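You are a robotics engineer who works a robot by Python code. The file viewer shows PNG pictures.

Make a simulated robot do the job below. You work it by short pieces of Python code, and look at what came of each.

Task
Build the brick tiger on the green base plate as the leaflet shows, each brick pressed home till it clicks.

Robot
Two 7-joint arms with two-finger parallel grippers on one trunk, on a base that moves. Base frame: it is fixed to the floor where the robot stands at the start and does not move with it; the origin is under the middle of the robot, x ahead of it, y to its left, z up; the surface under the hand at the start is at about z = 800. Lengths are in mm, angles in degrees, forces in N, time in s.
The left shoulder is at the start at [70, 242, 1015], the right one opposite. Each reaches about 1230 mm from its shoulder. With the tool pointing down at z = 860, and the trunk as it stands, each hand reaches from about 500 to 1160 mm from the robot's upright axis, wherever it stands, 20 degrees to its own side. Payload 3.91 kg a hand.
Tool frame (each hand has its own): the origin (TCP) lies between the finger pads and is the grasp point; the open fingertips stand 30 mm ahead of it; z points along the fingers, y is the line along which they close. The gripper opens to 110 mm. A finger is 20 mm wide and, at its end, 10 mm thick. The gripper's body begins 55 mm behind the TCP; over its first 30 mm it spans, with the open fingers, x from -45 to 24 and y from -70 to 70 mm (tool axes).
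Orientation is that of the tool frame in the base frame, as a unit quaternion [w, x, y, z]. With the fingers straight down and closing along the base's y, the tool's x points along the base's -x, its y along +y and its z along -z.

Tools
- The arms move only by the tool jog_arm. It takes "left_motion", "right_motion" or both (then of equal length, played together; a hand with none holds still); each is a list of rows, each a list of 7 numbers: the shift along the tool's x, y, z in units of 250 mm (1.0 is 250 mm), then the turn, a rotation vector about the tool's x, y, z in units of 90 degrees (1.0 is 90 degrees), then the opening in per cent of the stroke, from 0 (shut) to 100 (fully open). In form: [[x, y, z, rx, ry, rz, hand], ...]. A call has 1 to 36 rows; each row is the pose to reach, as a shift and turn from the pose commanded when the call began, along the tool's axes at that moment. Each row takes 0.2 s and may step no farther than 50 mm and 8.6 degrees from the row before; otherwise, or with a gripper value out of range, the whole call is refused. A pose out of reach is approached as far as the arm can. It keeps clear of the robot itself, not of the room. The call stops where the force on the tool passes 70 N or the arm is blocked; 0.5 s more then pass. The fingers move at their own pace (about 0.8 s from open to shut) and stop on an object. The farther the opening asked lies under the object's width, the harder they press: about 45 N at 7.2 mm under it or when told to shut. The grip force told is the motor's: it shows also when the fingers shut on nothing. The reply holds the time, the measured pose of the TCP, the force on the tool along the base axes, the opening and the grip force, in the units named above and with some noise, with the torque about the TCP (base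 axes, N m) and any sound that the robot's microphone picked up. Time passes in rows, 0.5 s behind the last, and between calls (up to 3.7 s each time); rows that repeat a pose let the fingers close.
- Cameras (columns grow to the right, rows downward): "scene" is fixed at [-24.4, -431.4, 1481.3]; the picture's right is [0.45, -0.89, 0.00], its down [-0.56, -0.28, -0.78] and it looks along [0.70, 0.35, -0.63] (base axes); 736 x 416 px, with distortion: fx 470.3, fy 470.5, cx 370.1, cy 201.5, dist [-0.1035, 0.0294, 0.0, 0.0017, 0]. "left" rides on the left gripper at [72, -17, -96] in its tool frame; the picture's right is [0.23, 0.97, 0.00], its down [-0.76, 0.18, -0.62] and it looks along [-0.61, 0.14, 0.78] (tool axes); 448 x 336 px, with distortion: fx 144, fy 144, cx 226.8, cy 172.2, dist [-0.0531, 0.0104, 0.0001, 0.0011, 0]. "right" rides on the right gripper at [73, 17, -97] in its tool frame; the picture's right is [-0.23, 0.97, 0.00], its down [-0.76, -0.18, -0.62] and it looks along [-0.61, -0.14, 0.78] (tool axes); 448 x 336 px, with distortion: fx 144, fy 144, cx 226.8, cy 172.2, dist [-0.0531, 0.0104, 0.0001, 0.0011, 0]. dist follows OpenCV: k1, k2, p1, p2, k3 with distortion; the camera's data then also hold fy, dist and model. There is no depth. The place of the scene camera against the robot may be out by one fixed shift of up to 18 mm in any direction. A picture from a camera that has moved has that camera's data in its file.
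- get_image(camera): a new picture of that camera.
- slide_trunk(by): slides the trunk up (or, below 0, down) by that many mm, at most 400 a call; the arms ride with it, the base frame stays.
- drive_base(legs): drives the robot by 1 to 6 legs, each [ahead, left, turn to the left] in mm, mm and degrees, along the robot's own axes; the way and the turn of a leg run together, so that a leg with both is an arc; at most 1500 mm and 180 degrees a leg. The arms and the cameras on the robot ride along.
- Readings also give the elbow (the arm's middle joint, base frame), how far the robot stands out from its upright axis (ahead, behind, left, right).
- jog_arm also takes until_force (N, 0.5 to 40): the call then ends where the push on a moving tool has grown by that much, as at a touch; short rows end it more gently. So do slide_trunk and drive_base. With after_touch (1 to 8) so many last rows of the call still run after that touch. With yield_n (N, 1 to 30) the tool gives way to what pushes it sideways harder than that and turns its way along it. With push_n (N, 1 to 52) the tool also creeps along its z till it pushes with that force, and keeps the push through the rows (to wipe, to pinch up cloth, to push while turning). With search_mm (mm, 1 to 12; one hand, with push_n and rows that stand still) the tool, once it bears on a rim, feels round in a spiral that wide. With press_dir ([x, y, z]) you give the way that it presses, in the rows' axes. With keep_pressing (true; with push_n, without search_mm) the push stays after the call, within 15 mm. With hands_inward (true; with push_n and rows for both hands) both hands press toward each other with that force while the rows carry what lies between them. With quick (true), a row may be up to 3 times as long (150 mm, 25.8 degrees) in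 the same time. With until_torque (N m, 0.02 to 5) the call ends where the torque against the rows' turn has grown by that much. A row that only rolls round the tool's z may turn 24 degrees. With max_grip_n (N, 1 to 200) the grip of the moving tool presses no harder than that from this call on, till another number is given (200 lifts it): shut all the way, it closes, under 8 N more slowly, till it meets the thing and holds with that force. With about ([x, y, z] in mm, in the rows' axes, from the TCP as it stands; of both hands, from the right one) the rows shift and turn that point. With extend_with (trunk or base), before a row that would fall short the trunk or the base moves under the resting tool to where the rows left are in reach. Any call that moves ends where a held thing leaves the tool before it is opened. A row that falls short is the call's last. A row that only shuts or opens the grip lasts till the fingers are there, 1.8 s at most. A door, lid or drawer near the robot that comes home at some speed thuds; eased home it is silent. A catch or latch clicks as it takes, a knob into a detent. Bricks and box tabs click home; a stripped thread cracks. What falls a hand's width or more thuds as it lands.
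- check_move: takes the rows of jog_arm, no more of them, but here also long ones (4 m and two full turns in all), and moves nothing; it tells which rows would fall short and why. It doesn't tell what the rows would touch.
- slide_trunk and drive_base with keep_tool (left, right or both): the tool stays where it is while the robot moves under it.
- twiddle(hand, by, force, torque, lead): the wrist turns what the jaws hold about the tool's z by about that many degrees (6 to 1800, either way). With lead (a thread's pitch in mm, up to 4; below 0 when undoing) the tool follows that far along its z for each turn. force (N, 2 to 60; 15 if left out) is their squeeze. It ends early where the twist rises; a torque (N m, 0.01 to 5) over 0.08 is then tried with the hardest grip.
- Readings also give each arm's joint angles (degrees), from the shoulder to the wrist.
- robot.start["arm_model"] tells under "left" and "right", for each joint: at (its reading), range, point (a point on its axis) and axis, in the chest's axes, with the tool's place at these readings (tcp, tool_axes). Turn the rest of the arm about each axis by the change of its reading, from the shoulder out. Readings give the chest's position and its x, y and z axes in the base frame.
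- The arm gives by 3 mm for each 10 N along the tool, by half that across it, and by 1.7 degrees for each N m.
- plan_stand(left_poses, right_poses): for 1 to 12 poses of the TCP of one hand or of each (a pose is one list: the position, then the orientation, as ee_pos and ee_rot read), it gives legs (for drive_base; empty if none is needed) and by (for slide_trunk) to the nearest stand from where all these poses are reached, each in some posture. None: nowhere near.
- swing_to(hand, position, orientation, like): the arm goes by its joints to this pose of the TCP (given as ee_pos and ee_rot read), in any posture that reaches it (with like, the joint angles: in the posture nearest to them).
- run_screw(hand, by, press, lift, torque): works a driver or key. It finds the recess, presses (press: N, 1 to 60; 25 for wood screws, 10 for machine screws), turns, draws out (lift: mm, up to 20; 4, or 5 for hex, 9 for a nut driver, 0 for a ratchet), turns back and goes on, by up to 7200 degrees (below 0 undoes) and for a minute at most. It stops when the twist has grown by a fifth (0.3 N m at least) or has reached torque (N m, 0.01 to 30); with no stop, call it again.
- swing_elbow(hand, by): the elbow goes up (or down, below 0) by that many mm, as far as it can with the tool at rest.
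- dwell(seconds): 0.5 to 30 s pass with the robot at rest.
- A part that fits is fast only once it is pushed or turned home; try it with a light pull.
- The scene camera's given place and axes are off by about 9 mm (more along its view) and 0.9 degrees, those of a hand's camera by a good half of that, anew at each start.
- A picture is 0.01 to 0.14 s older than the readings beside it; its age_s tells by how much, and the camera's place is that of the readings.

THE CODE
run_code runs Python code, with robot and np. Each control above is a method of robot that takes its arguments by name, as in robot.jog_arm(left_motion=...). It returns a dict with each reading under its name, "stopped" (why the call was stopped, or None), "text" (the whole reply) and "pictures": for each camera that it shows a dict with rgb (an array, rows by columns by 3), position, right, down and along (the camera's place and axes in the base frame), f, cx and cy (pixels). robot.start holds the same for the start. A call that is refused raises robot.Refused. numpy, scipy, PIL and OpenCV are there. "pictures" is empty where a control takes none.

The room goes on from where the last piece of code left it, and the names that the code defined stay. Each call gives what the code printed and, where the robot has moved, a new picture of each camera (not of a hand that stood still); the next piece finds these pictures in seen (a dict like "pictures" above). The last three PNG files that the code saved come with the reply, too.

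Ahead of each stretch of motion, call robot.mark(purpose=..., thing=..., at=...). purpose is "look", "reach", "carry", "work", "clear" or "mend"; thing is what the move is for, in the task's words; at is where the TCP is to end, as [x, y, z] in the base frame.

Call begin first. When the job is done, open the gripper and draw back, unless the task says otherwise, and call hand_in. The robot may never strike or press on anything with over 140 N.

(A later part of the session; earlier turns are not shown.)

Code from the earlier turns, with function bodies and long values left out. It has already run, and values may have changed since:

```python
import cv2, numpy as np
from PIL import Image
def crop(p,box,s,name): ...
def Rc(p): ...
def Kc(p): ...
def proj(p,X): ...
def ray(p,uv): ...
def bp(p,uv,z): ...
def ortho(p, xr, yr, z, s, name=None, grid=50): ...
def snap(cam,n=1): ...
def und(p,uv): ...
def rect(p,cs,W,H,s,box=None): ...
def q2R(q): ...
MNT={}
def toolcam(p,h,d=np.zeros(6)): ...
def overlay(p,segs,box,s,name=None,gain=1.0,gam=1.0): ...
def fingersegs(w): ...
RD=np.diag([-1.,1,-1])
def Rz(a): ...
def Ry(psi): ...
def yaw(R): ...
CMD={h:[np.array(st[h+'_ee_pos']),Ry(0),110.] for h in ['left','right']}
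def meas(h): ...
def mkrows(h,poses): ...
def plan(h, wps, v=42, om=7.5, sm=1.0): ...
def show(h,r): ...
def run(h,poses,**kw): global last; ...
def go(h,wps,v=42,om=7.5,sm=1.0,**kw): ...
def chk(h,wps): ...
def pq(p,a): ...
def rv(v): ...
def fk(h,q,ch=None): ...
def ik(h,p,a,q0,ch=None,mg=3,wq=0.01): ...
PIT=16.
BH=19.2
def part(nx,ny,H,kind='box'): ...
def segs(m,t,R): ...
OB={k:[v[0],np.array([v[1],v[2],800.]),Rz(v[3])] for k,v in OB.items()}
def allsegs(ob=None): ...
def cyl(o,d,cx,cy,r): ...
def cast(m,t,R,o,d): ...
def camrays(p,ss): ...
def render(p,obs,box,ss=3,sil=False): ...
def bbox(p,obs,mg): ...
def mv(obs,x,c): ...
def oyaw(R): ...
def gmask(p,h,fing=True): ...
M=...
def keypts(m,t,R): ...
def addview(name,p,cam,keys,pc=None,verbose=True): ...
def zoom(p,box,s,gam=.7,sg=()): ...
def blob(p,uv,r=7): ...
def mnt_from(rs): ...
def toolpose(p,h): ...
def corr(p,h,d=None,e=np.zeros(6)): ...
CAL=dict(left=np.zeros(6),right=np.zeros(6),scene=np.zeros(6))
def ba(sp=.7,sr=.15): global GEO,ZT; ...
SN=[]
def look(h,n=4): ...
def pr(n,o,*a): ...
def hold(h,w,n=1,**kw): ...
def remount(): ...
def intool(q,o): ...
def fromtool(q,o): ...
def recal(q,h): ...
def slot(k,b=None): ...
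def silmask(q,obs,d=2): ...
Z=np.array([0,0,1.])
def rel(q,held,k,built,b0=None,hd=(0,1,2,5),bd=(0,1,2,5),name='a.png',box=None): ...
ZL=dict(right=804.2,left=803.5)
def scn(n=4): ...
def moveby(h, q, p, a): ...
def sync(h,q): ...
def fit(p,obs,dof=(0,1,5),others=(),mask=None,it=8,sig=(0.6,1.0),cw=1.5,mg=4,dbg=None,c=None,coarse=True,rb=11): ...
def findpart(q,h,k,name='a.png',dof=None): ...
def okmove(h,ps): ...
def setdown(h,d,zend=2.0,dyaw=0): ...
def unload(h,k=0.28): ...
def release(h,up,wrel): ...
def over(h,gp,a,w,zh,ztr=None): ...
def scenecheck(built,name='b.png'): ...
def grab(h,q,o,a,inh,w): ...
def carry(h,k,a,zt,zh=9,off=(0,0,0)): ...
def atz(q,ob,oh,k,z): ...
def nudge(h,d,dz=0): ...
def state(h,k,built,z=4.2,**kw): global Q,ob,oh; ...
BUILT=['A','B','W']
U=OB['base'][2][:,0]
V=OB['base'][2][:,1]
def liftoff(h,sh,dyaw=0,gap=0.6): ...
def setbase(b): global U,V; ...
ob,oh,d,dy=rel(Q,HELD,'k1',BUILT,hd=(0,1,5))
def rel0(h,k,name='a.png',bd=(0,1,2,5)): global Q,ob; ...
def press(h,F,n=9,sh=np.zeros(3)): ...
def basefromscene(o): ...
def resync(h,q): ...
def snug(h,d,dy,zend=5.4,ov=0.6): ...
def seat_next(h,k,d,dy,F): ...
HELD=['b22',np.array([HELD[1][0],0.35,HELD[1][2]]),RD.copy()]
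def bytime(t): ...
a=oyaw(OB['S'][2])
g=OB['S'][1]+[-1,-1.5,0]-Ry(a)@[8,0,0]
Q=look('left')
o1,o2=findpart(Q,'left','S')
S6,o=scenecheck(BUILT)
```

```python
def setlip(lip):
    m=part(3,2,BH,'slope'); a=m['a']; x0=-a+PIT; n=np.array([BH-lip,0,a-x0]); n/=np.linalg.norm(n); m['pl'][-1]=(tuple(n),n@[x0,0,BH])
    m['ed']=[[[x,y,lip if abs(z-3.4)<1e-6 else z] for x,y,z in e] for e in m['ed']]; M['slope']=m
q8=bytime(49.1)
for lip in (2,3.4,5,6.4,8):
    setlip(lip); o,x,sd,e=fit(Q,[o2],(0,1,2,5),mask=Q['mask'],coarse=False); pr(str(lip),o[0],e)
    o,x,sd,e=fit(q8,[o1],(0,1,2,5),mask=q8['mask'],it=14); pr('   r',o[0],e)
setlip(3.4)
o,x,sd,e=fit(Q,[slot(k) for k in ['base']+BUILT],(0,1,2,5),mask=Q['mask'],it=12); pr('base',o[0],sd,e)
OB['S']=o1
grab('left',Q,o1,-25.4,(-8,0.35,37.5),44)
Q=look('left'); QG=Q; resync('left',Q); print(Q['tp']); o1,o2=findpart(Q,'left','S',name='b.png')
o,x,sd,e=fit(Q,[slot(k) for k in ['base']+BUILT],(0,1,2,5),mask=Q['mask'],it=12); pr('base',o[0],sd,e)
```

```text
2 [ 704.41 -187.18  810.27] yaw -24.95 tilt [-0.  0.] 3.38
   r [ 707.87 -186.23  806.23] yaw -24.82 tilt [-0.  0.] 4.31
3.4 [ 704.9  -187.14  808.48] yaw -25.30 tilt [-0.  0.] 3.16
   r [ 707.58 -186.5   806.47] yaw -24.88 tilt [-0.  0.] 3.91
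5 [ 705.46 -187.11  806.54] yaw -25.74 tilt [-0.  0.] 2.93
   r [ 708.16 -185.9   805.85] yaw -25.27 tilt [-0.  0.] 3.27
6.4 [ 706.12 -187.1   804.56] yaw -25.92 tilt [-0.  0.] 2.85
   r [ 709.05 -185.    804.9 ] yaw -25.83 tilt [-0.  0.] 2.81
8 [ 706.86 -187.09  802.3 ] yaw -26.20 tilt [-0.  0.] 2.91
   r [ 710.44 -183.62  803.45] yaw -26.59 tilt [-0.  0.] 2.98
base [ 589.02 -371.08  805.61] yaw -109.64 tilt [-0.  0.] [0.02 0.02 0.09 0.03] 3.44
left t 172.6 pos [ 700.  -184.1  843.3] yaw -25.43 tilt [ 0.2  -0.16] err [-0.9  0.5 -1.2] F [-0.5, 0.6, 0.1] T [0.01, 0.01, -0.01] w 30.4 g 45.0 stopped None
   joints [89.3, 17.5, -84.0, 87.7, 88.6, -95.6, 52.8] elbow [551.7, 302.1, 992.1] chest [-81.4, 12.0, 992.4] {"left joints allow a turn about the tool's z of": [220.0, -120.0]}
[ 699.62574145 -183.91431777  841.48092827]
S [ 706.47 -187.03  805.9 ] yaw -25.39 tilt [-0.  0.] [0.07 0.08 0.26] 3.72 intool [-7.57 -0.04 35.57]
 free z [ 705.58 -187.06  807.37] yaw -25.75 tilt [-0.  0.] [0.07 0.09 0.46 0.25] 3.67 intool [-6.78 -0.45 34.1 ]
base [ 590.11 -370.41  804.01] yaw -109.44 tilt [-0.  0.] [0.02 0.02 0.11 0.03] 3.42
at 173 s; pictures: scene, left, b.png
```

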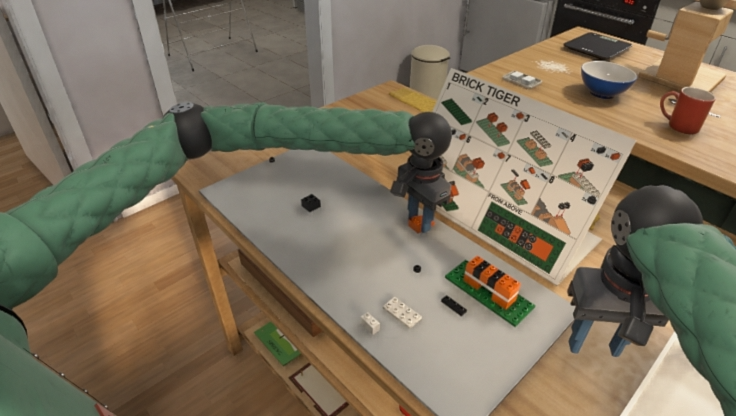

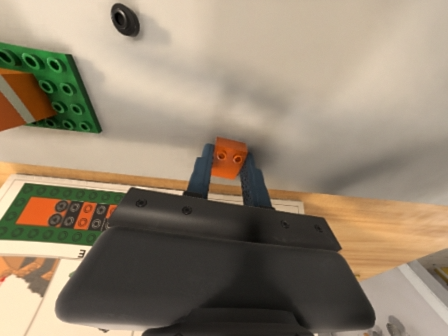

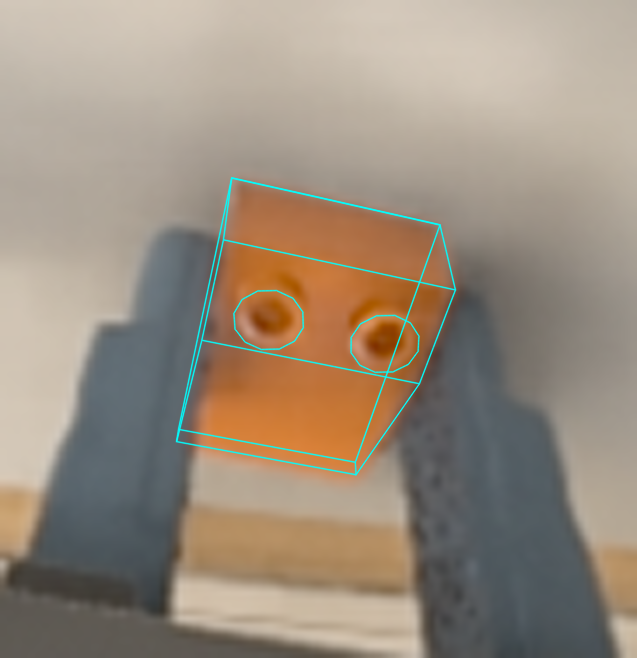

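```python
setlip(6.4); ZL['left']=804.4; o1,o2=findpart(Q,'left','S',name=None); ZL['left']=805.9
HELD=intool(Q,o1); HELD=['slope',np.array([HELD[1][0],0.35,HELD[1][2]]),RD.copy()]
robot.mark(purpose='carry',thing='orange slope (head)',at=(slot('S')[1]+37*Z-8*U).tolist())
Q=carry('left','S',oyaw(OB['base'][2]),88,8)
d,dy=rel0('left','S',bd=range(6)); ob,oh,d2,dy2=rel(Q,HELD,'S',BUILT,name=None,bd=range(6))
```

```text
S [ 706.99 -187.11  804.4 ] yaw -25.60 tilt [-0.  0.] [0.06 0.06 0.19] 3.2 intool [-8.08  0.1  37.07]
 free z [ 707.33 -187.13  803.88] yaw -25.55 tilt [-0.  0.] [0.06 0.07 0.38 0.2 ] 3.21 intool [-8.39  0.22 37.59]
left t 176.9 pos [ 579.1 -401.8  903.3] yaw -109.54 tilt [0. 0.] err [0.5 0.1 1.6] F [0.4, -0.6, 0.3] T [0.02, -0.01, -0.01] w 30.4 g 45.1 stopped None
   joints [92.8, -3.9, -81.3, 77.9, 90.6, -98.6, -19.4] elbow [532.2, 100.9, 1024.7] chest [-82.0, 10.1, 990.2] {"left joints allow a turn about the tool's z of": [150.0, -190.0]}
[ 579.13568657 -402.11480698  903.12794476]
base [ 589.58 -372.03  805.53] yaw -109.54 tilt [0.47 0.11] [0.02 0.03 0.1  0.04 0.04 0.03] 3.63
REL [-0.53  0.24  9.6 ] tool dyaw -0.07
base [ 589.58 -372.03  805.53] yaw -109.54 tilt [0.47 0.11] [0.02 0.03 0.1  0.04 0.04 0.03] 3.63
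held [ 576.78 -410.75  864.68] yaw -109.20 tilt [0.06 0.06] [0.09 0.09 0.57 0.28] 6.72 intool [-8.95  0.73 38.44] 
REL uvz [0.36 0.63 8.24] dyaw 0.34  prior REL [-0.53  0.24  9.6 ] tool dyaw -0.07
at 177 s; pictures: scene, left, a.png
```

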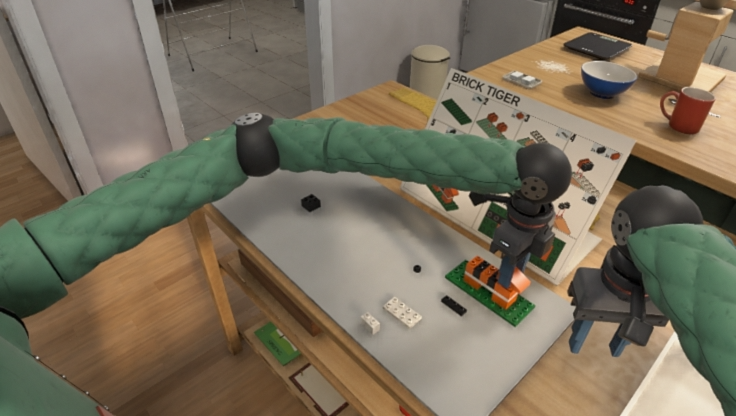

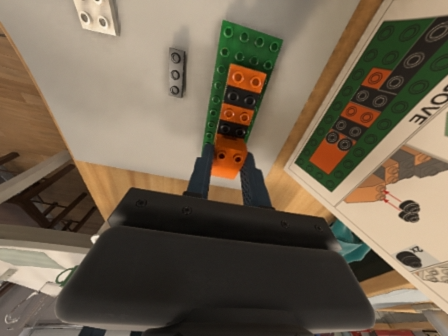

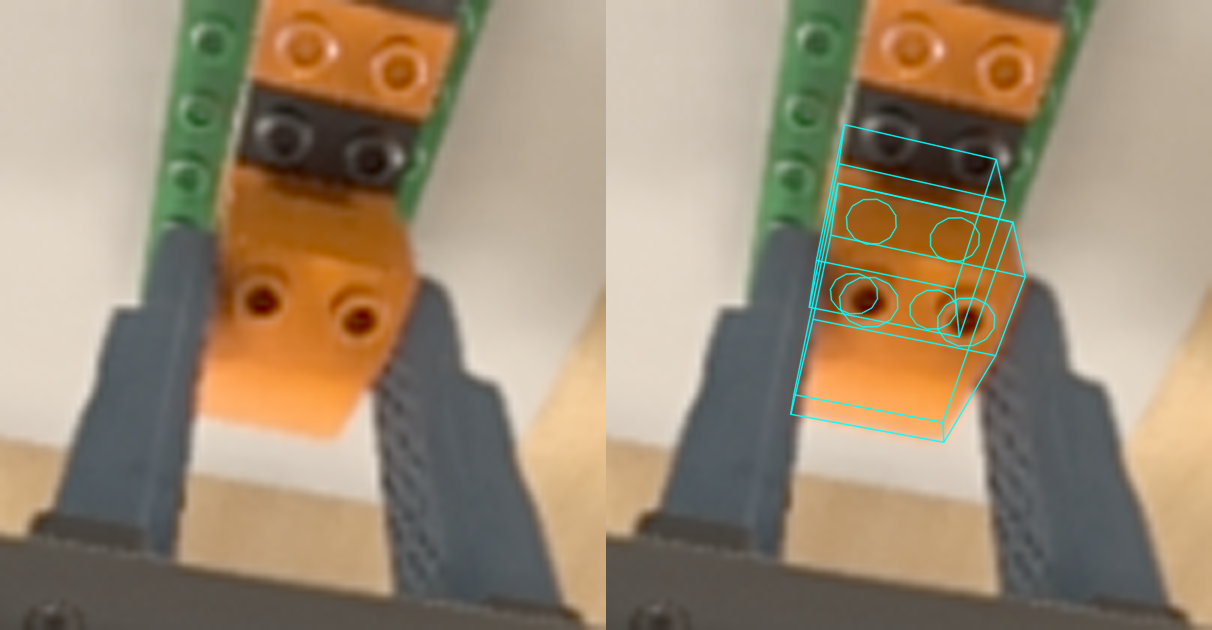

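```python
def depth(z):
    # slide the held part along the camera ray to depth z
    t=MNT['left'][0]+CAL['left'][:3]; c=HELD[1]-[0,0,M[HELD[0]]['H']*.8]-t; HELD[1][0]+=c[0]/c[2]*(z-HELD[1][2]); HELD[1][2]=z; print('held',HELD[1].round(2))
depth(36.7); setbase(ob[0])
robot.mark(purpose='work',thing='press the head slope home',at=(CMD['left'][0]+.8*U-10*Z).tolist())
p=CMD['left'][0]+0.85*U-0.24*V; R_=CMD['left'][1]
run('left',[(p-3*Z,R_,0),(p-4.7*Z,R_,0)])
d,dy=rel0('left','S',bd=range(6))
```

```text
held [-7.82  0.35 36.7 ]
left t 177.5 pos [ 577.9 -401.7  900. ] yaw -109.54 tilt [0. 0.] err [-0.2  0.9  3. ] F [0.1, 0.3, 0.8] T [-0.01, 0.0, -0.03] w 30.4 g 44.9 stopped None
   joints [92.6, -4.0, -81.5, 77.8, 90.3, -98.4, -19.5] elbow [532.4, 97.5, 1018.2] chest [-81.9, 10.1, 990.2] {"left joints allow a turn about the tool's z of": [150.0, -190.0]}
base [ 590.35 -371.49  806.72] yaw -109.55 tilt [0.37 0.05] [0.02 0.03 0.09 0.04 0.04 0.03] 3.66
REL [-0.03  0.85  5.09] tool dyaw -0.05
at 178 s; pictures: scene, left, a.png
```

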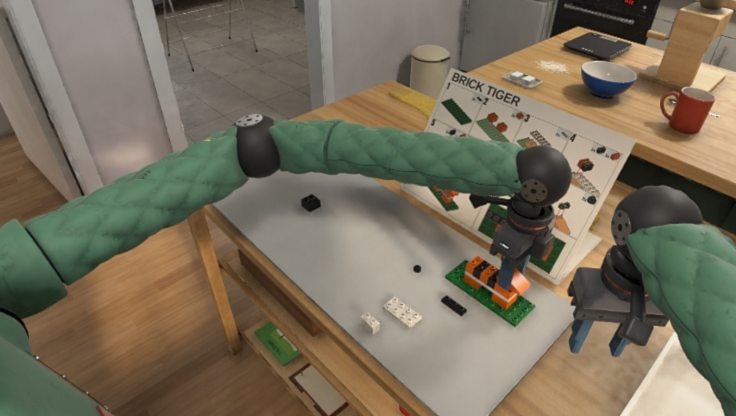

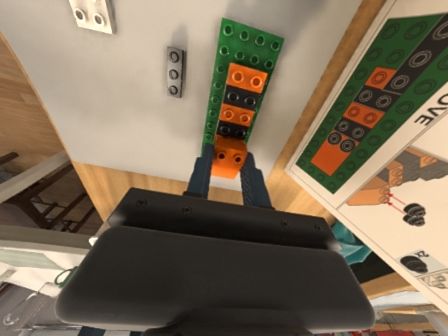

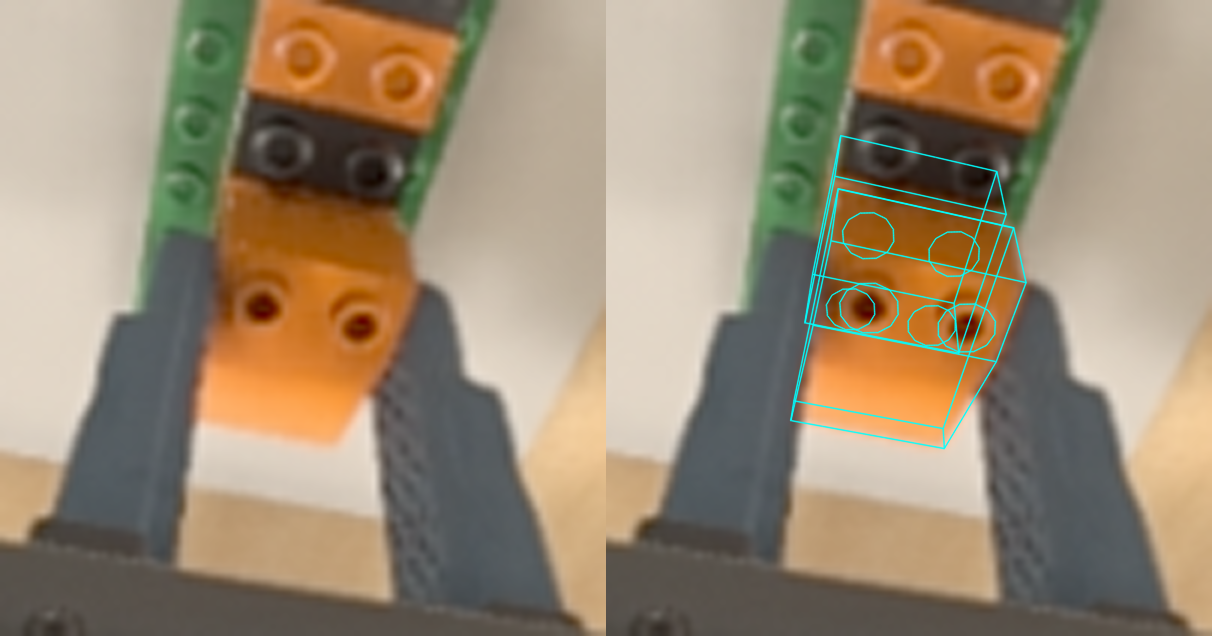

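```python
def nudge(h,d,dz=0): return run(h,[(CMD[h][0]-d[0]*U-d[1]*V-dz*Z,CMD[h][1],0)]*2)
nudge('left',[0,0.85]); d,dy=rel0('left','S',bd=range(6))
if np.abs(d[:2]).max()<.35:
    nudge('left',d*.5,d[2]-2.3); d,dy=rel0('left','S',bd=range(6))
```

```text
left t 178.0 pos [ 578.  -401.7  897.4] yaw -109.54 tilt [0. 0.] err [0.7 0.6 0.4] F [-0.5, 0.3, -0.2] T [-0.02, 0.03, -0.01] w 30.4 g 45.2 stopped None
   joints [92.5, -3.9, -81.5, 78.0, 90.3, -98.3, -19.3] elbow [534.5, 101.3, 1018.4] chest [-81.9, 10.1, 990.2] {"left joints allow a turn about the tool's z of": [150.0, -190.0]}
base [ 589.75 -371.88  806.25] yaw -109.53 tilt [ 0.42 -0.01] [0.02 0.03 0.09 0.04 0.04 0.03] 3.82
REL [-0.06 -0.04  4.45] tool dyaw -0.07
left t 178.5 pos [ 577.8 -402.2  897.5] yaw -109.54 tilt [0. 0.] err [0.5 0.1 2.7] F [0.4, -0.3, 2.7] T [-0.02, 0.03, 0.02] w 30.4 g 45.2 stopped None
   joints [92.5, -3.8, -81.5, 78.1, 90.2, -98.3, -19.3] elbow [534.5, 101.3, 1018.4] chest [-82.1, 10.2, 990.3] {"left joints allow a turn about the tool's z of": [150.0, -190.0]}
base [ 589.83 -371.06  806.2 ] yaw -109.61 tilt [0.37 0.03] [0.02 0.03 0.08 0.03 0.04 0.03] 3.73
REL [ 0.11 -0.19  3.68] tool dyaw 0.10
at 179 s; pictures: scene, a.png
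```

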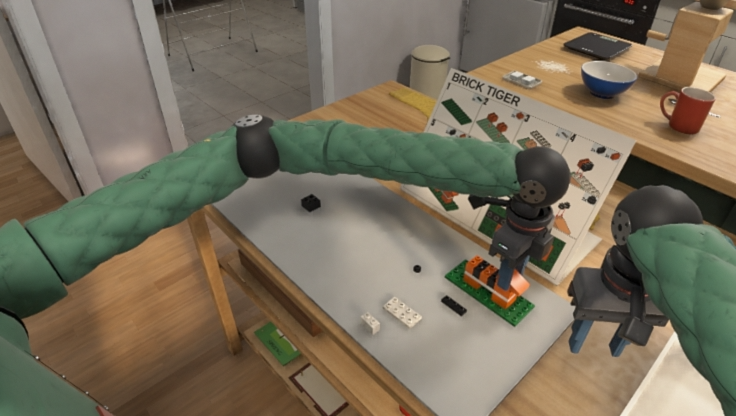

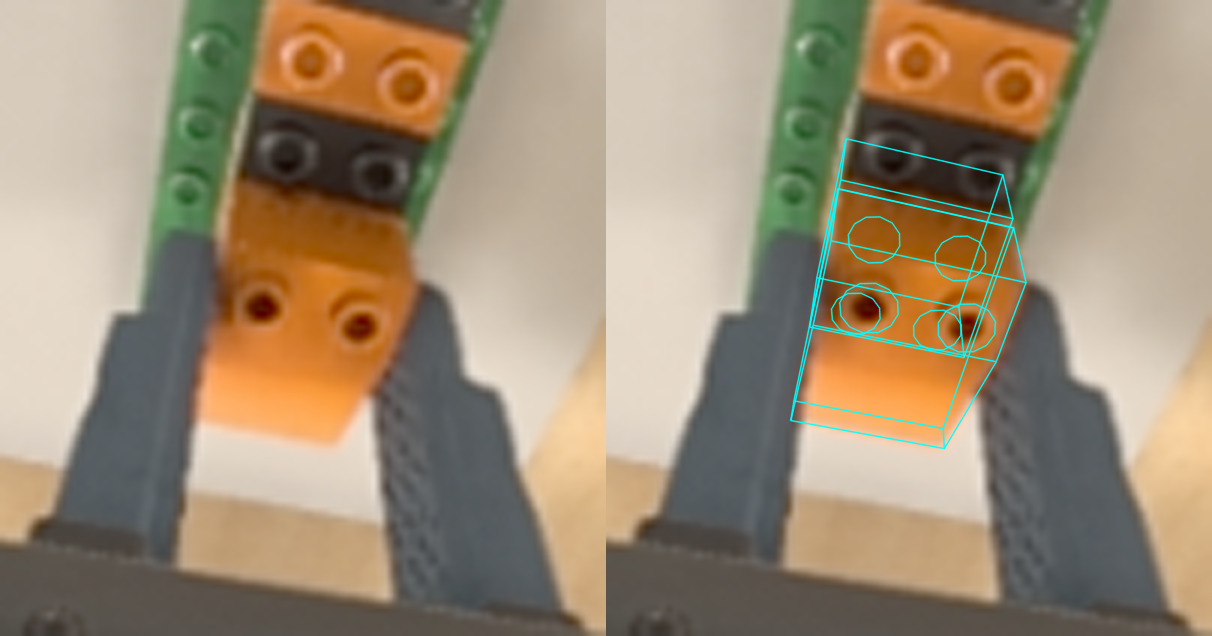

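```python
r=press('left',42,9); d,dy=rel0('left','S',bd=range(6))
```

```text
left t 180.5 pos [ 578.  -400.4  892.6] yaw -109.54 tilt [-0.09 -0.07] err [ 0.7  1.9 -2.2] F [0.3, 2.5, 41.1] T [0.14, 0.03, 0.04] w 30.4 g 45.1 stopped None
   joints [92.0, -4.1, -81.6, 77.5, 89.8, -98.3, -19.6] elbow [535.0, 99.5, 1016.0] chest [-85.0, 11.8, 992.3] {'left_mean force': [0.81, 1.58, 32.72], 'right_mean force': [-0.01, -0.21, -0.07], "left joints allow a turn about the tool's z of": [150.0, -190.0], 'heard': 'click'}
base [ 589.79 -371.35  805.37] yaw -109.70 tilt [ 0.46 -0.01] [0.02 0.02 0.08 0.03 0.04 0.03] 3.74
REL [ 0.14 -0.18  0.28] tool dyaw 0.13
at 181 s; pictures: scene, left, a.png
```

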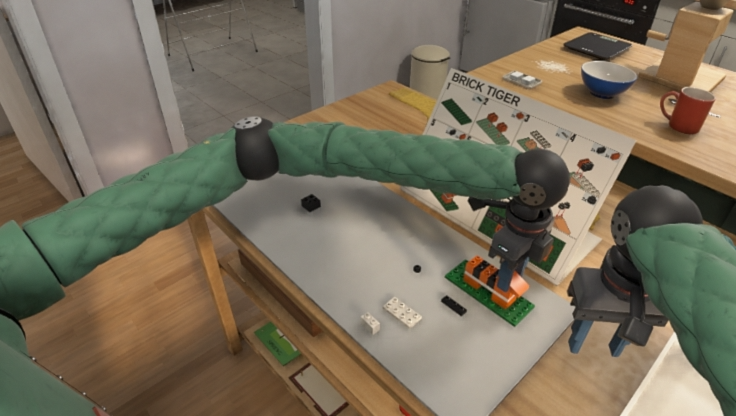

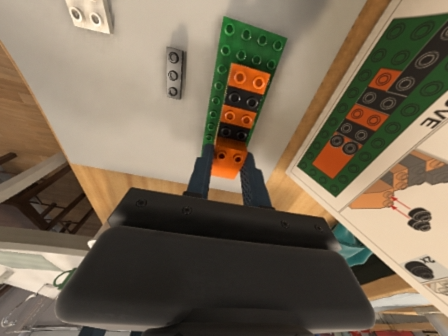

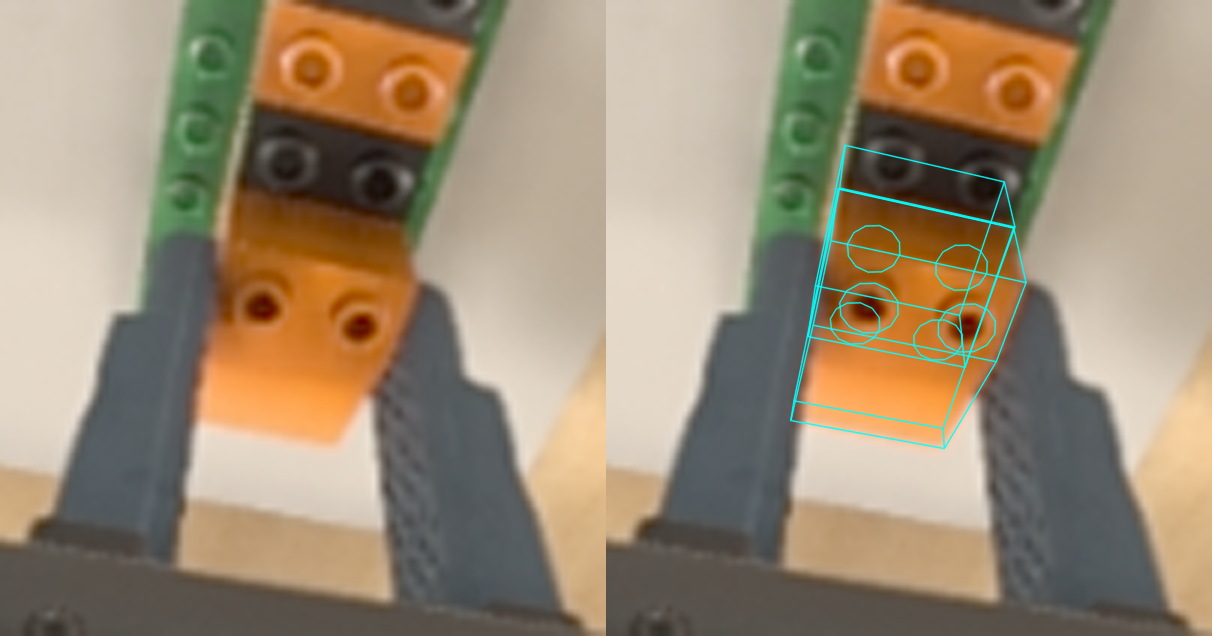

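```python
setbase(ob[0]); BUILT.append('S')
robot.mark(purpose='clear',thing='head slope',at=(meas('left')[0]+36*Z).tolist())
release('left',36,42)
pr('T',OB['T']); a=oyaw(OB['T'][2]); g=OB['T'][1]+[-.5,-1,0]
robot.mark(purpose='reach',thing='black 1x3 plate (tail)',at=[g[0],g[1],840.5])
run('left',okmove('left',plan('left',[([g[0],g[1],CMD['left'][0][2]-5],a,30,30),([g[0],g[1],852],a,30,24)])))
Q=look('left'); print(Q['tp'])
def tablez(q):
    o,x,sd,e=fit(q,[slot(k) for k in ['base']+BUILT],(0,1,2,5),mask=q['mask'],it=12); pr('base',o[0],sd,e); return o[0][1][2]
ZL['left']=tablez(Q); o1,o2=findpart(Q,'left','T'); findpart(Q,'left','x2',name=None)
```

```text
left t 182.6 pos [ 577.6 -400.9  928.4] yaw -109.54 tilt [0.09 0.07] err [-0.4 -0.5 -0.2] F [1.0, 0.3, -0.1] T [-0.01, -0.01, 0.04] w 41.6 g 0.0 stopped None
   joints [93.5, -4.2, -80.0, 77.4, 90.9, -100.0, -19.5] elbow [531.1, 96.1, 1033.0] chest [-81.5, 10.8, 997.2] {"left joints allow a turn about the tool's z of": [150.0, -190.0]}
T [ 528.31 -324.86  803.86] yaw -109.37 tilt [0. 0.]
left t 184.6 pos [ 527.9 -326.9  851.8] yaw -109.47 tilt [0. 0.] err [ 0.1 -1.  -0.2] F [0.3, 0.2, 0.2] T [-0.02, 0.0, 0.02] w 29.8 g 0.0 stopped None
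   joints [88.0, 4.2, -82.3, 94.3, 88.1, -97.4, -11.7] elbow [552.4, 173.1, 981.4] chest [-81.2, 11.5, 997.5] {"left joints allow a turn about the tool's z of": [160.0, -180.0]}
[ 528.94969958 -328.25589604  851.69840523]
base [ 590.4  -372.79  805.38] yaw -109.93 tilt [-0.  0.] [0.04 0.02 0.11 0.05] 4.75
T [ 528.25 -325.59  805.38] yaw -109.14 tilt [-0.  0.] [0.04 0.05 0.09] 3.22 intool [ 2.08 -1.54 46.33]
 free z [ 527.93 -328.07  801.83] yaw -109.24 tilt [-0.  0.] [0.03 0.04 0.28 0.09] 2.9 intool [-0.38 -1.01 49.87]
x2 [ 471.54 -250.18  805.38] yaw -107.14 tilt [-0.  0.] [0.01 0.02 0.04] 5.61 intool [ 54.29 -80.14  46.56]
 free z [ 471.5  -250.17  805.3 ] yaw -107.14 tilt [-0.  0.] [0.01 0.02 0.09 0.04] 5.6 intool [ 54.28 -80.17  46.64]
at 185 s; pictures: scene, left, a.png
```

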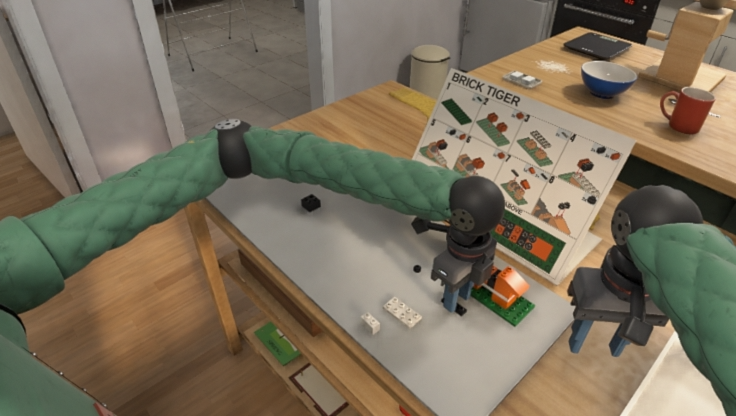

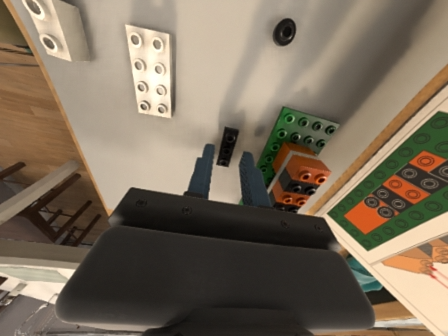

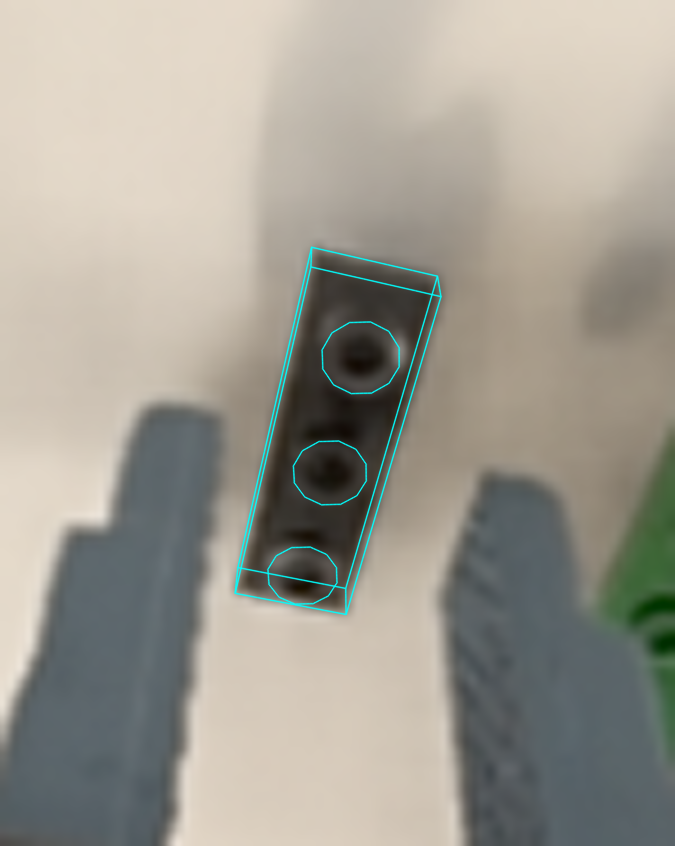

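```python
def lin(q,g=2.2):
    n=dict(q); n['rgb']=255*(np.clip(q['rgb'],0,255)/255)**g*(1.5); return n
for g_ in (1,1.5,2.2,2.8):
    for sg in ((.45,.9),(.6,1.)):
        o,x,sd,e=fit(lin(Q,g_),[o1],(0,1,2,5),mask=Q['mask'],coarse=False,sig=sg,it=12); 
        o3,x,sd3,e3=fit(lin(Q,g_),[o1],(0,1,5),mask=Q['mask'],coarse=False,sig=sg,it=12); 
        oe,x,sde,ee=fit(lin(Q,g_),[['rnd',np.array([581.5,-232.5,805.3]),np.eye(3)]],(0,1,2),mask=Q['mask'],sig=sg,it=12)
        print(g_,sg,o[0][1].round(2),e,'fixed',intool(Q,o3[0])[1].round(2),round(oyaw(o3[0][2]),2),'ear',oe[0][1].round(2),ee)
overlay(Q,segs('rnd',np.r_[oe[0][1][:2],805.3],np.eye(3)),(265,10,305,55),18,'a.png',gam=.55)
```

```text
1 (0.45, 0.9) [ 527.98 -328.09  801.81] 4.76 fixed [ 2.07 -1.49 46.33] -109.19 ear [ 582.75 -232.17  801.74] 5.04
1 (0.6, 1.0) [ 527.94 -328.09  801.79] 4.34 fixed [ 2.06 -1.54 46.33] -109.19 ear [ 582.72 -232.18  801.87] 4.67
1.5 (0.45, 0.9) [ 528.07 -327.72  802.54] 3.47 fixed [ 1.95 -1.42 46.33] -109.1 ear [ 582.42 -232.26  802.81] 4.11
1.5 (0.6, 1.0) [ 528.01 -327.79  802.38] 3.31 fixed [ 1.95 -1.48 46.33] -109.11 ear [ 582.46 -232.25  802.73] 3.85
2.2 (0.45, 0.9) [ 528.22 -327.19  803.61] 2.66 fixed [ 1.8  -1.33 46.33] -109.25 ear [ 581.88 -232.45  804.67] 2.97
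2.2 (0.6, 1.0) [ 528.24 -327.26  803.5 ] 2.72 fixed [ 1.83 -1.34 46.33] -109.2 ear [ 581.94 -232.42  804.47] 2.97
2.8 (0.45, 0.9) [ 528.28 -326.81  804.24] 2.34 fixed [ 1.74 -1.22 46.33] -109.28 ear [ 581.65 -232.53  805.43] 2.48
2.8 (0.6, 1.0) [ 528.35 -326.91  804.15] 2.42 fixed [ 1.71 -1.24 46.33] -109.29 ear [ 581.64 -232.53  805.43] 2.54
at 185 s; pictures: a.png
```

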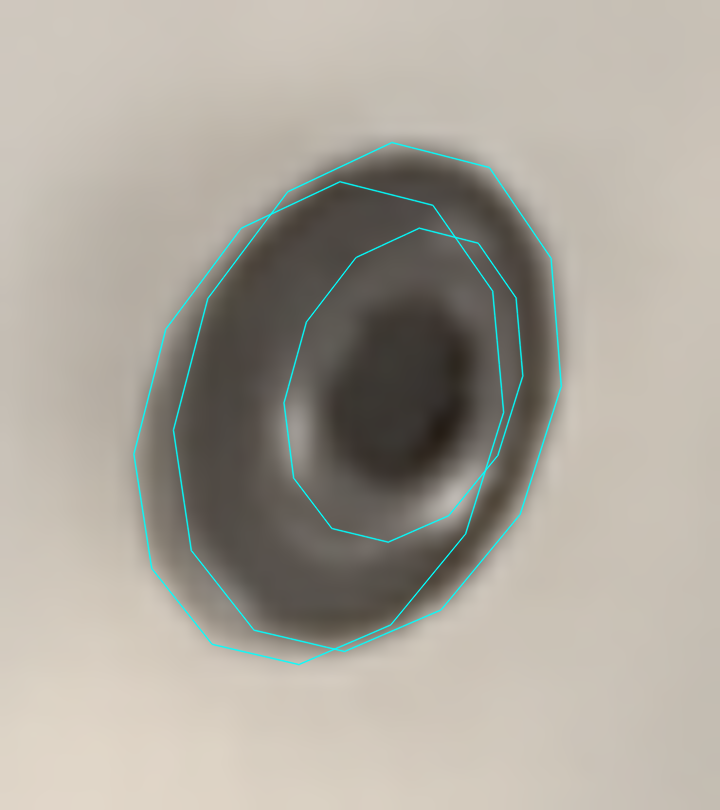

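```python
def findblack(q,k,z,name='b.png'):
    o0=[OB[k][0],np.r_[OB[k][1][:2],z],OB[k][2]]; dof=(0,1) if k[0]=='e' else (0,1,5)
    o,x,sd,e=fit(q,[o0],dof,mask=q['mask'],it=10)
    o,x,sd,e=fit(lin(q,2.6),o,dof,mask=q['mask'],coarse=False,sig=(.5,.9)); pr(k,o[0],sd,e,'intool',intool(q,o[0])[1].round(2))
    box=bbox(q,o,20); overlay(q,segs(*o[0]),box,int(650/(box[2]-box[0])),name,gam=.6); OB[k]=o[0]; return o[0]
def lower(h,q,o,a,inh,w):
    Rg=Ry(a); g=CMD[h][0]+(o[1]-Rg@np.array(inh,float)-q['tp']); return run(h,plan(h,[(g,Rg,w)],v=6,sm=.7))
oT=findblack(Q,'T',805.3)
lower('left',Q,oT,-109.25,(0,0.3,34.6),30)
Q=look('left'); z=tablez(Q); _,x2_=findpart(Q,'left','x2',name=None); z=(z+x2_[1][2])/2; oT=findblack(Q,'T',z); ih=intool(Q,oT)[1]
if 33.9<ih[2]<35.1 and abs(ih[0])<.7:
    hold('left',0); Q=look('left'); z=tablez(Q); _,x2_=findpart(Q,'left','x2',name=None); z=(z+x2_[1][2])/2; oT=findblack(Q,'T',z)
```

```text
T [ 528.39 -326.03  805.3 ] yaw -109.31 tilt [-0.  0.] [0.05 0.04 0.11] 2.48 intool [ 1.72 -1.26 46.41]
left t 185.6 pos [ 525.1 -324.7  840.8] yaw -109.54 tilt [0. 0.] err [-1.9 -1.2  0.6] F [0.1, 1.0, -0.4] T [-0.03, 0.02, -0.01] w 29.8 g 0.1 stopped None
   joints [87.3, 4.6, -82.8, 94.9, 87.4, -96.9, -11.4] elbow [552.2, 174.7, 979.7] chest [-81.1, 11.4, 997.4] {"left joints allow a turn about the tool's z of": [160.0, -180.0]}
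base [ 588.68 -372.37  806.33] yaw -110.04 tilt [-0.  0.] [0.04 0.03 0.11 0.06] 5.01
x2 [ 469.59 -249.67  805.38] yaw -107.20 tilt [-0.  0.] [0.01 0.01 0.03] 5.35 intool [ 52.24 -77.95  35.31]
 free z [ 469.82 -249.68  805.87] yaw -107.17 tilt [-0.  0.] [0.01 0.01 0.07 0.03] 5.26 intool [ 52.31 -77.73  34.82]
T [ 526.63 -325.5   806.1 ] yaw -109.30 tilt [-0.  0.] [0.05 0.04 0.16] 1.99 intool [-0.15  1.17 34.44]
left t 186.2 pos [ 525.5 -324.8  841.3] yaw -108.96 tilt [0.09 0.07] err [-1.5 -1.3  1.1] F [-0.4, 0.7, 0.1] T [-0.01, -0.01, 0.0] w 14.5 g 45.5 stopped None
   joints [87.3, 4.6, -82.8, 94.8, 87.4, -97.0, -11.0] elbow [552.2, 174.7, 979.7] chest [-81.2, 11.4, 997.4] {'left_mean force': [0.01, -0.1, 0.06], 'right_mean force': [-0.02, 0.29, -0.08], "left joints allow a turn about the tool's z of": [160.0, -180.0]}
base [ 590.71 -372.72  806.31] yaw -110.02 tilt [-0.  0.] [0.04 0.03 0.11 0.05] 4.87
x2 [ 471.57 -249.91  805.38] yaw -107.31 tilt [-0.  0.] [0.01 0.01 0.03] 5.21 intool [ 52.85 -77.95  36.11]
 free z [ 471.92 -249.92  806.13] yaw -107.28 tilt [-0.  0.] [0.01 0.01 0.07 0.03] 5.01 intool [ 52.96 -77.62  35.36]
T [ 528.47 -325.73  806.22] yaw -109.06 tilt [-0.  0.] [0.12 0.08 0.38] 2.37 intool [-0.16  0.63 34.84]
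at 186 s; pictures: scene, left, b.png
```

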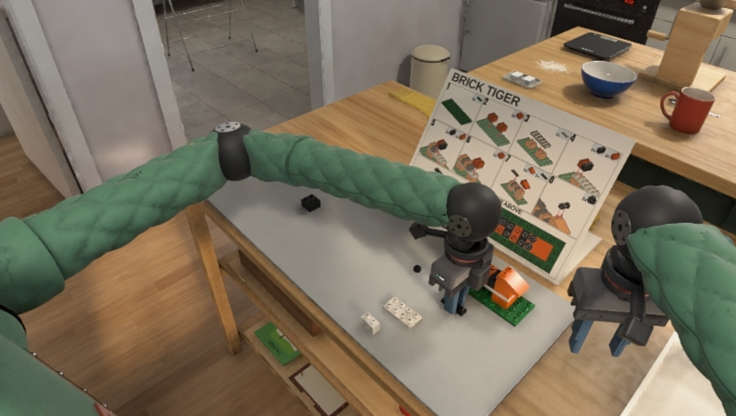

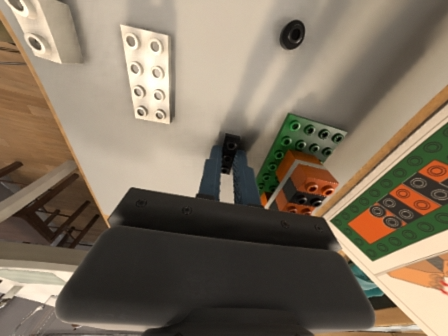

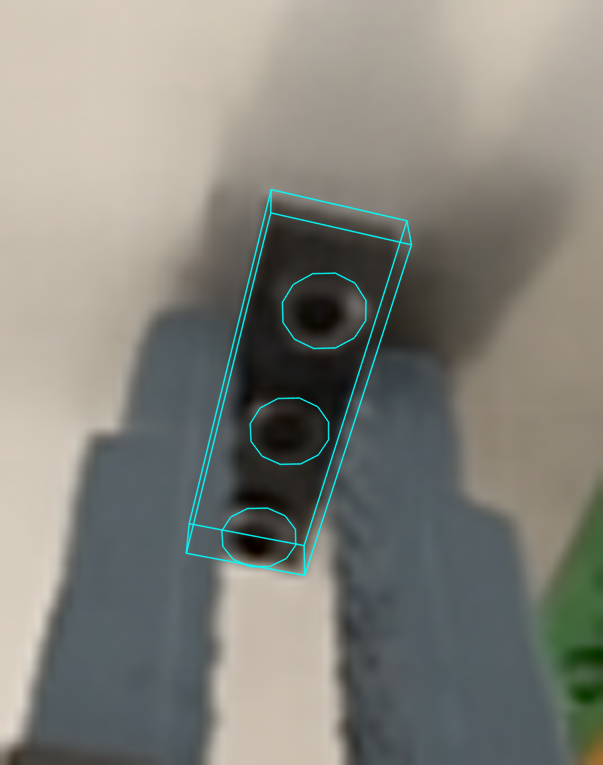

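```python
resync('left',Q); ZL['left']=805.9; QG=Q
HELD=['p31',np.array([-0.16,0.4,34.85]),RD.copy()]
robot.mark(purpose='carry',thing='black 1x3 plate (tail)',at=(slot('T')[1]+35*Z).tolist())
a=oyaw(OB['base'][2]); pt=slot('T')[1]-Ry(a)@HELD[1]; p0=CMD['left'][0]
run('left',okmove('left',plan('left',[(p0+72*Z,None,0,26),(pt+22*Z,a,0,28),(pt+8*Z,a,0,12)])))
d,dy=rel0('left','T',bd=range(6))
def relT(q,ob):
    hb=fromtool(q,HELD); return ob[0][2].T@(hb[1]+hb[2]@[16,0,0]-slot('T',ob[0])[1])-[16,0,0]
print(relT(Q,ob))
o,x,sd,e=fit(lin(Q,2.2),[fromtool(Q,HELD)],(0,1,5),others=ob,mask=Q['mask'],coarse=False); pr('held',o[0],sd,e,intool(Q,o[0])[1].round(2))
```

```text
left t 188.6 pos [ 616.1 -320.8  898.6] yaw -109.47 tilt [ 0.1  -0.35] err [ 0.2  0.2 -0.9] F [-0.2, -0.3, 0.5] T [0.04, -0.01, -0.03] w 14.5 g 44.7 stopped None
   joints [91.7, 4.5, -81.0, 84.0, 90.1, -99.0, -21.8] elbow [551.6, 176.6, 1012.5] chest [-81.8, 10.4, 992.9] {"left joints allow a turn about the tool's z of": [140.0, -190.0]}
base [ 590.72 -370.85  803.87] yaw -109.90 tilt [ 0.62 -0.28] [0.05 0.07 0.23 0.11 0.1  0.05] 3.82
REL [-1.3   0.38  6.91] tool dyaw 0.32
[-1.30328214  0.47262265  7.02736471]
held [ 617.21 -321.51  862.67] yaw -109.62 tilt [ 0.2  -0.22] [0.13 0.16 0.36] 1.87 [-1.35  0.19 34.84]
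at 189 s; pictures: scene, left, a.png
```

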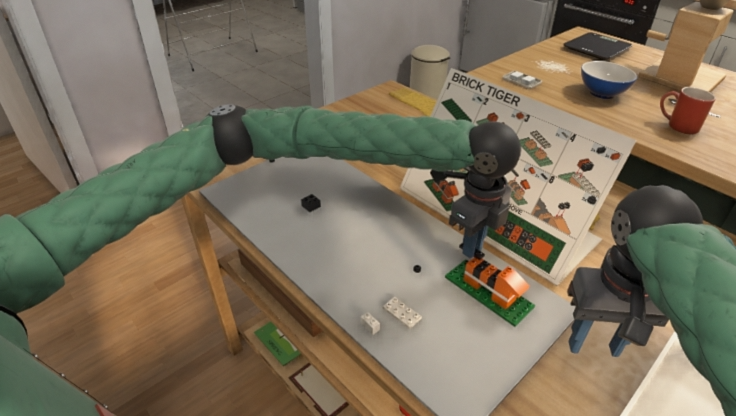

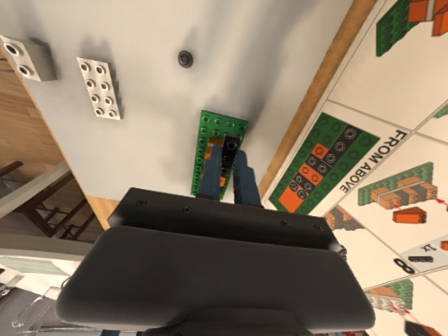

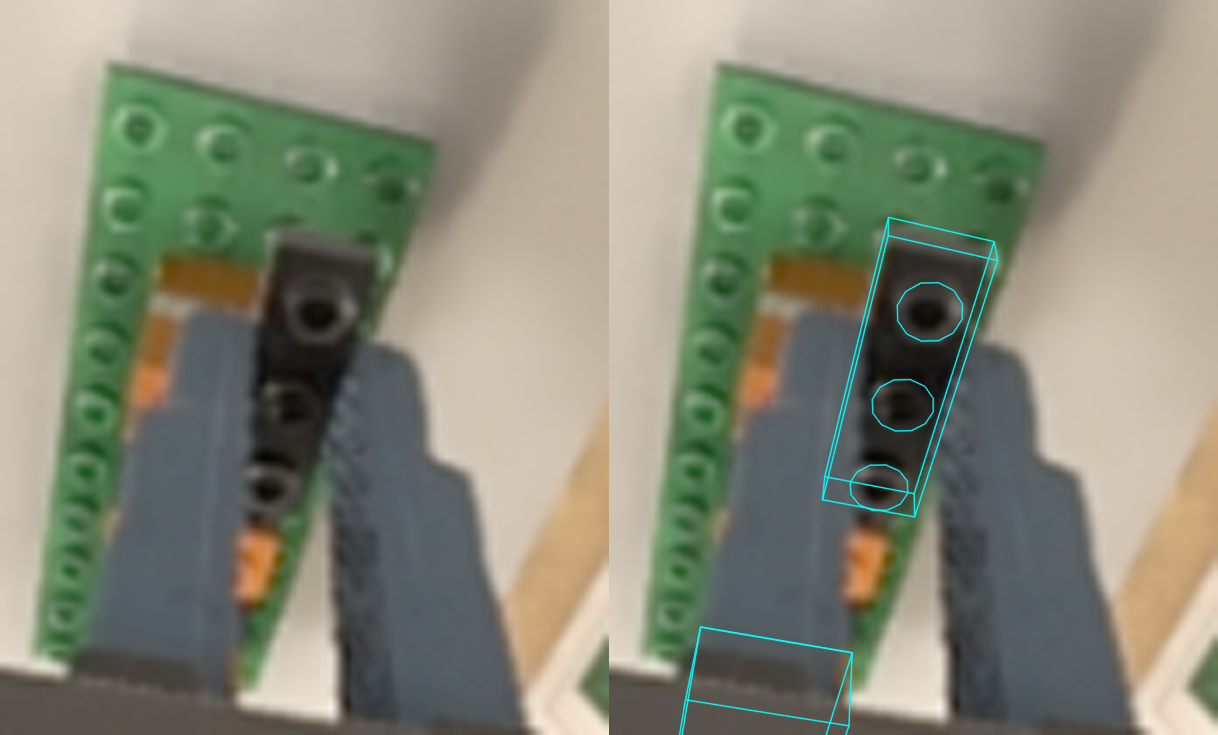

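```python
TILT=rv(np.radians([0.4,0,0]))
def setbase(b):
    global U,V
    R=Rz(oyaw(b[2])); OB['base']=['base',np.r_[b[1][:2],805.4],TILT@R]; U=R[:,0];V=R[:,1]
setbase(ob[0])
mk=Q['mask']|silmask(Q,[fromtool(Q,HELD)])
for g_ in (1,2.2):
  for L in (['base']+BUILT,['base']):
    al=[slot(j) for j in ['base']+BUILT]
    o,x,sd,e=fit(lin(Q,g_),al[:len(L)],(0,1,2,5),others=al[len(L):],mask=mk,it=12); pr('base',o[0],sd,e,relT(Q,o).round(2))
Image.fromarray(np.hstack([overlay(q,segs(*fromtool(q,HELD))[1:2]+segs(*fromtool(q,HELD))[6:],(212,125,250,182),16,gam=.5) for q in (QG,Q)])).save('a.png')
```

```text
base [ 590.6  -371.05  803.64] yaw -109.88 tilt [0.4 0. ] [0.04 0.05 0.22 0.05] 5.68 [-1.23  0.33  7.5 ]
base [ 590.55 -371.13  803.24] yaw -109.92 tilt [ 0.4 -0. ] [0.04 0.07 0.26 0.05] 5.72 [-1.32  0.32  7.9 ]
base [ 590.58 -370.68  804.37] yaw -109.91 tilt [ 0.4 -0. ] [0.04 0.06 0.25 0.05] 4.22 [-0.88  0.45  6.78]
base [ 590.61 -370.61  804.42] yaw -109.89 tilt [0.4 0. ] [0.05 0.09 0.33 0.05] 4.3 [-0.8   0.47  6.72]
at 189 s; pictures: a.png
```

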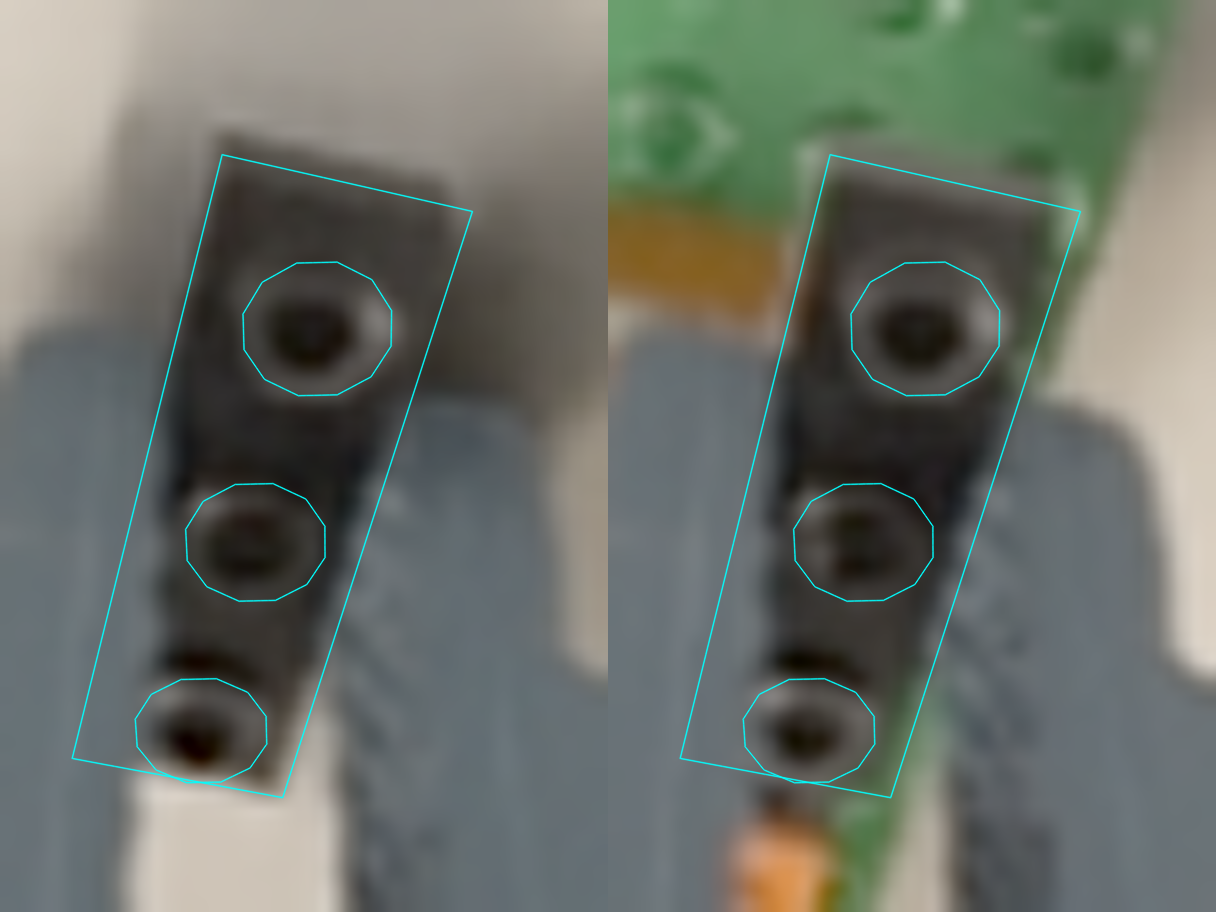

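```python
def relT2(k='T',name='a.png'):
    global Q,ob
    Q=look('left'); hb=fromtool(Q,HELD); mk=Q['mask']|silmask(Q,[hb]); ds=[]
    for g_ in (1,2.2):
        ob,x,sd,e=fit(lin(Q,g_),[slot(j) for j in ['base']+BUILT],(0,1,2,5),mask=mk,it=12)
        d=relT(Q,ob) if k=='T' else ob[0][2].T@(hb[1]-slot(k,ob[0])[1]); pr('base',ob[0],sd,e,'REL',d.round(2),'dyaw %.2f'%((yaw(Q['tR'])-oyaw(ob[0][2])+45)%90-45)); ds.append(d)
    box=bbox(Q,[hb],28); s=int(650/(box[2]-box[0]))
    Image.fromarray(np.hstack([overlay(Q,[],box,s,gam=.6),overlay(Q,segs(*hb)+segs(*slot('o1' if k=='T' else 'S',ob[0])),box,s,gam=.6)])).save(name)
    return ds
robot.mark(purpose='work',thing='press the tail home',at=(CMD['left'][0]+.85*U-6.7*Z).tolist())
nudge('left',[-.9,.45],1.7); ds=relT2()
```

```text
left t 189.1 pos [ 613.9 -321.2  895.9] yaw -109.47 tilt [ 0.13 -0.19] err [-1.2  0.5 -1.9] F [0.2, 0.5, -0.1] T [-0.01, -0.02, 0.0] w 14.5 g 45.8 stopped None
   joints [91.6, 4.4, -81.0, 84.1, 90.0, -99.0, -21.6] elbow [550.2, 177.0, 1014.4] chest [-81.7, 10.3, 992.8] {"left joints allow a turn about the tool's z of": [150.0, -190.0]}
base [ 589.02 -371.54  805.77] yaw -109.96 tilt [ 0.4 -0. ] [0.04 0.05 0.21 0.05] 5.78 REL [ 0.38 -0.52  5.36] dyaw 0.33
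base [ 589.02 -371.18  806.38] yaw -109.97 tilt [ 0.4 -0. ] [0.04 0.06 0.22 0.05] 4.16 REL [ 0.71 -0.4   4.75] dyaw 0.34
at 189 s; pictures: scene, a.png
```

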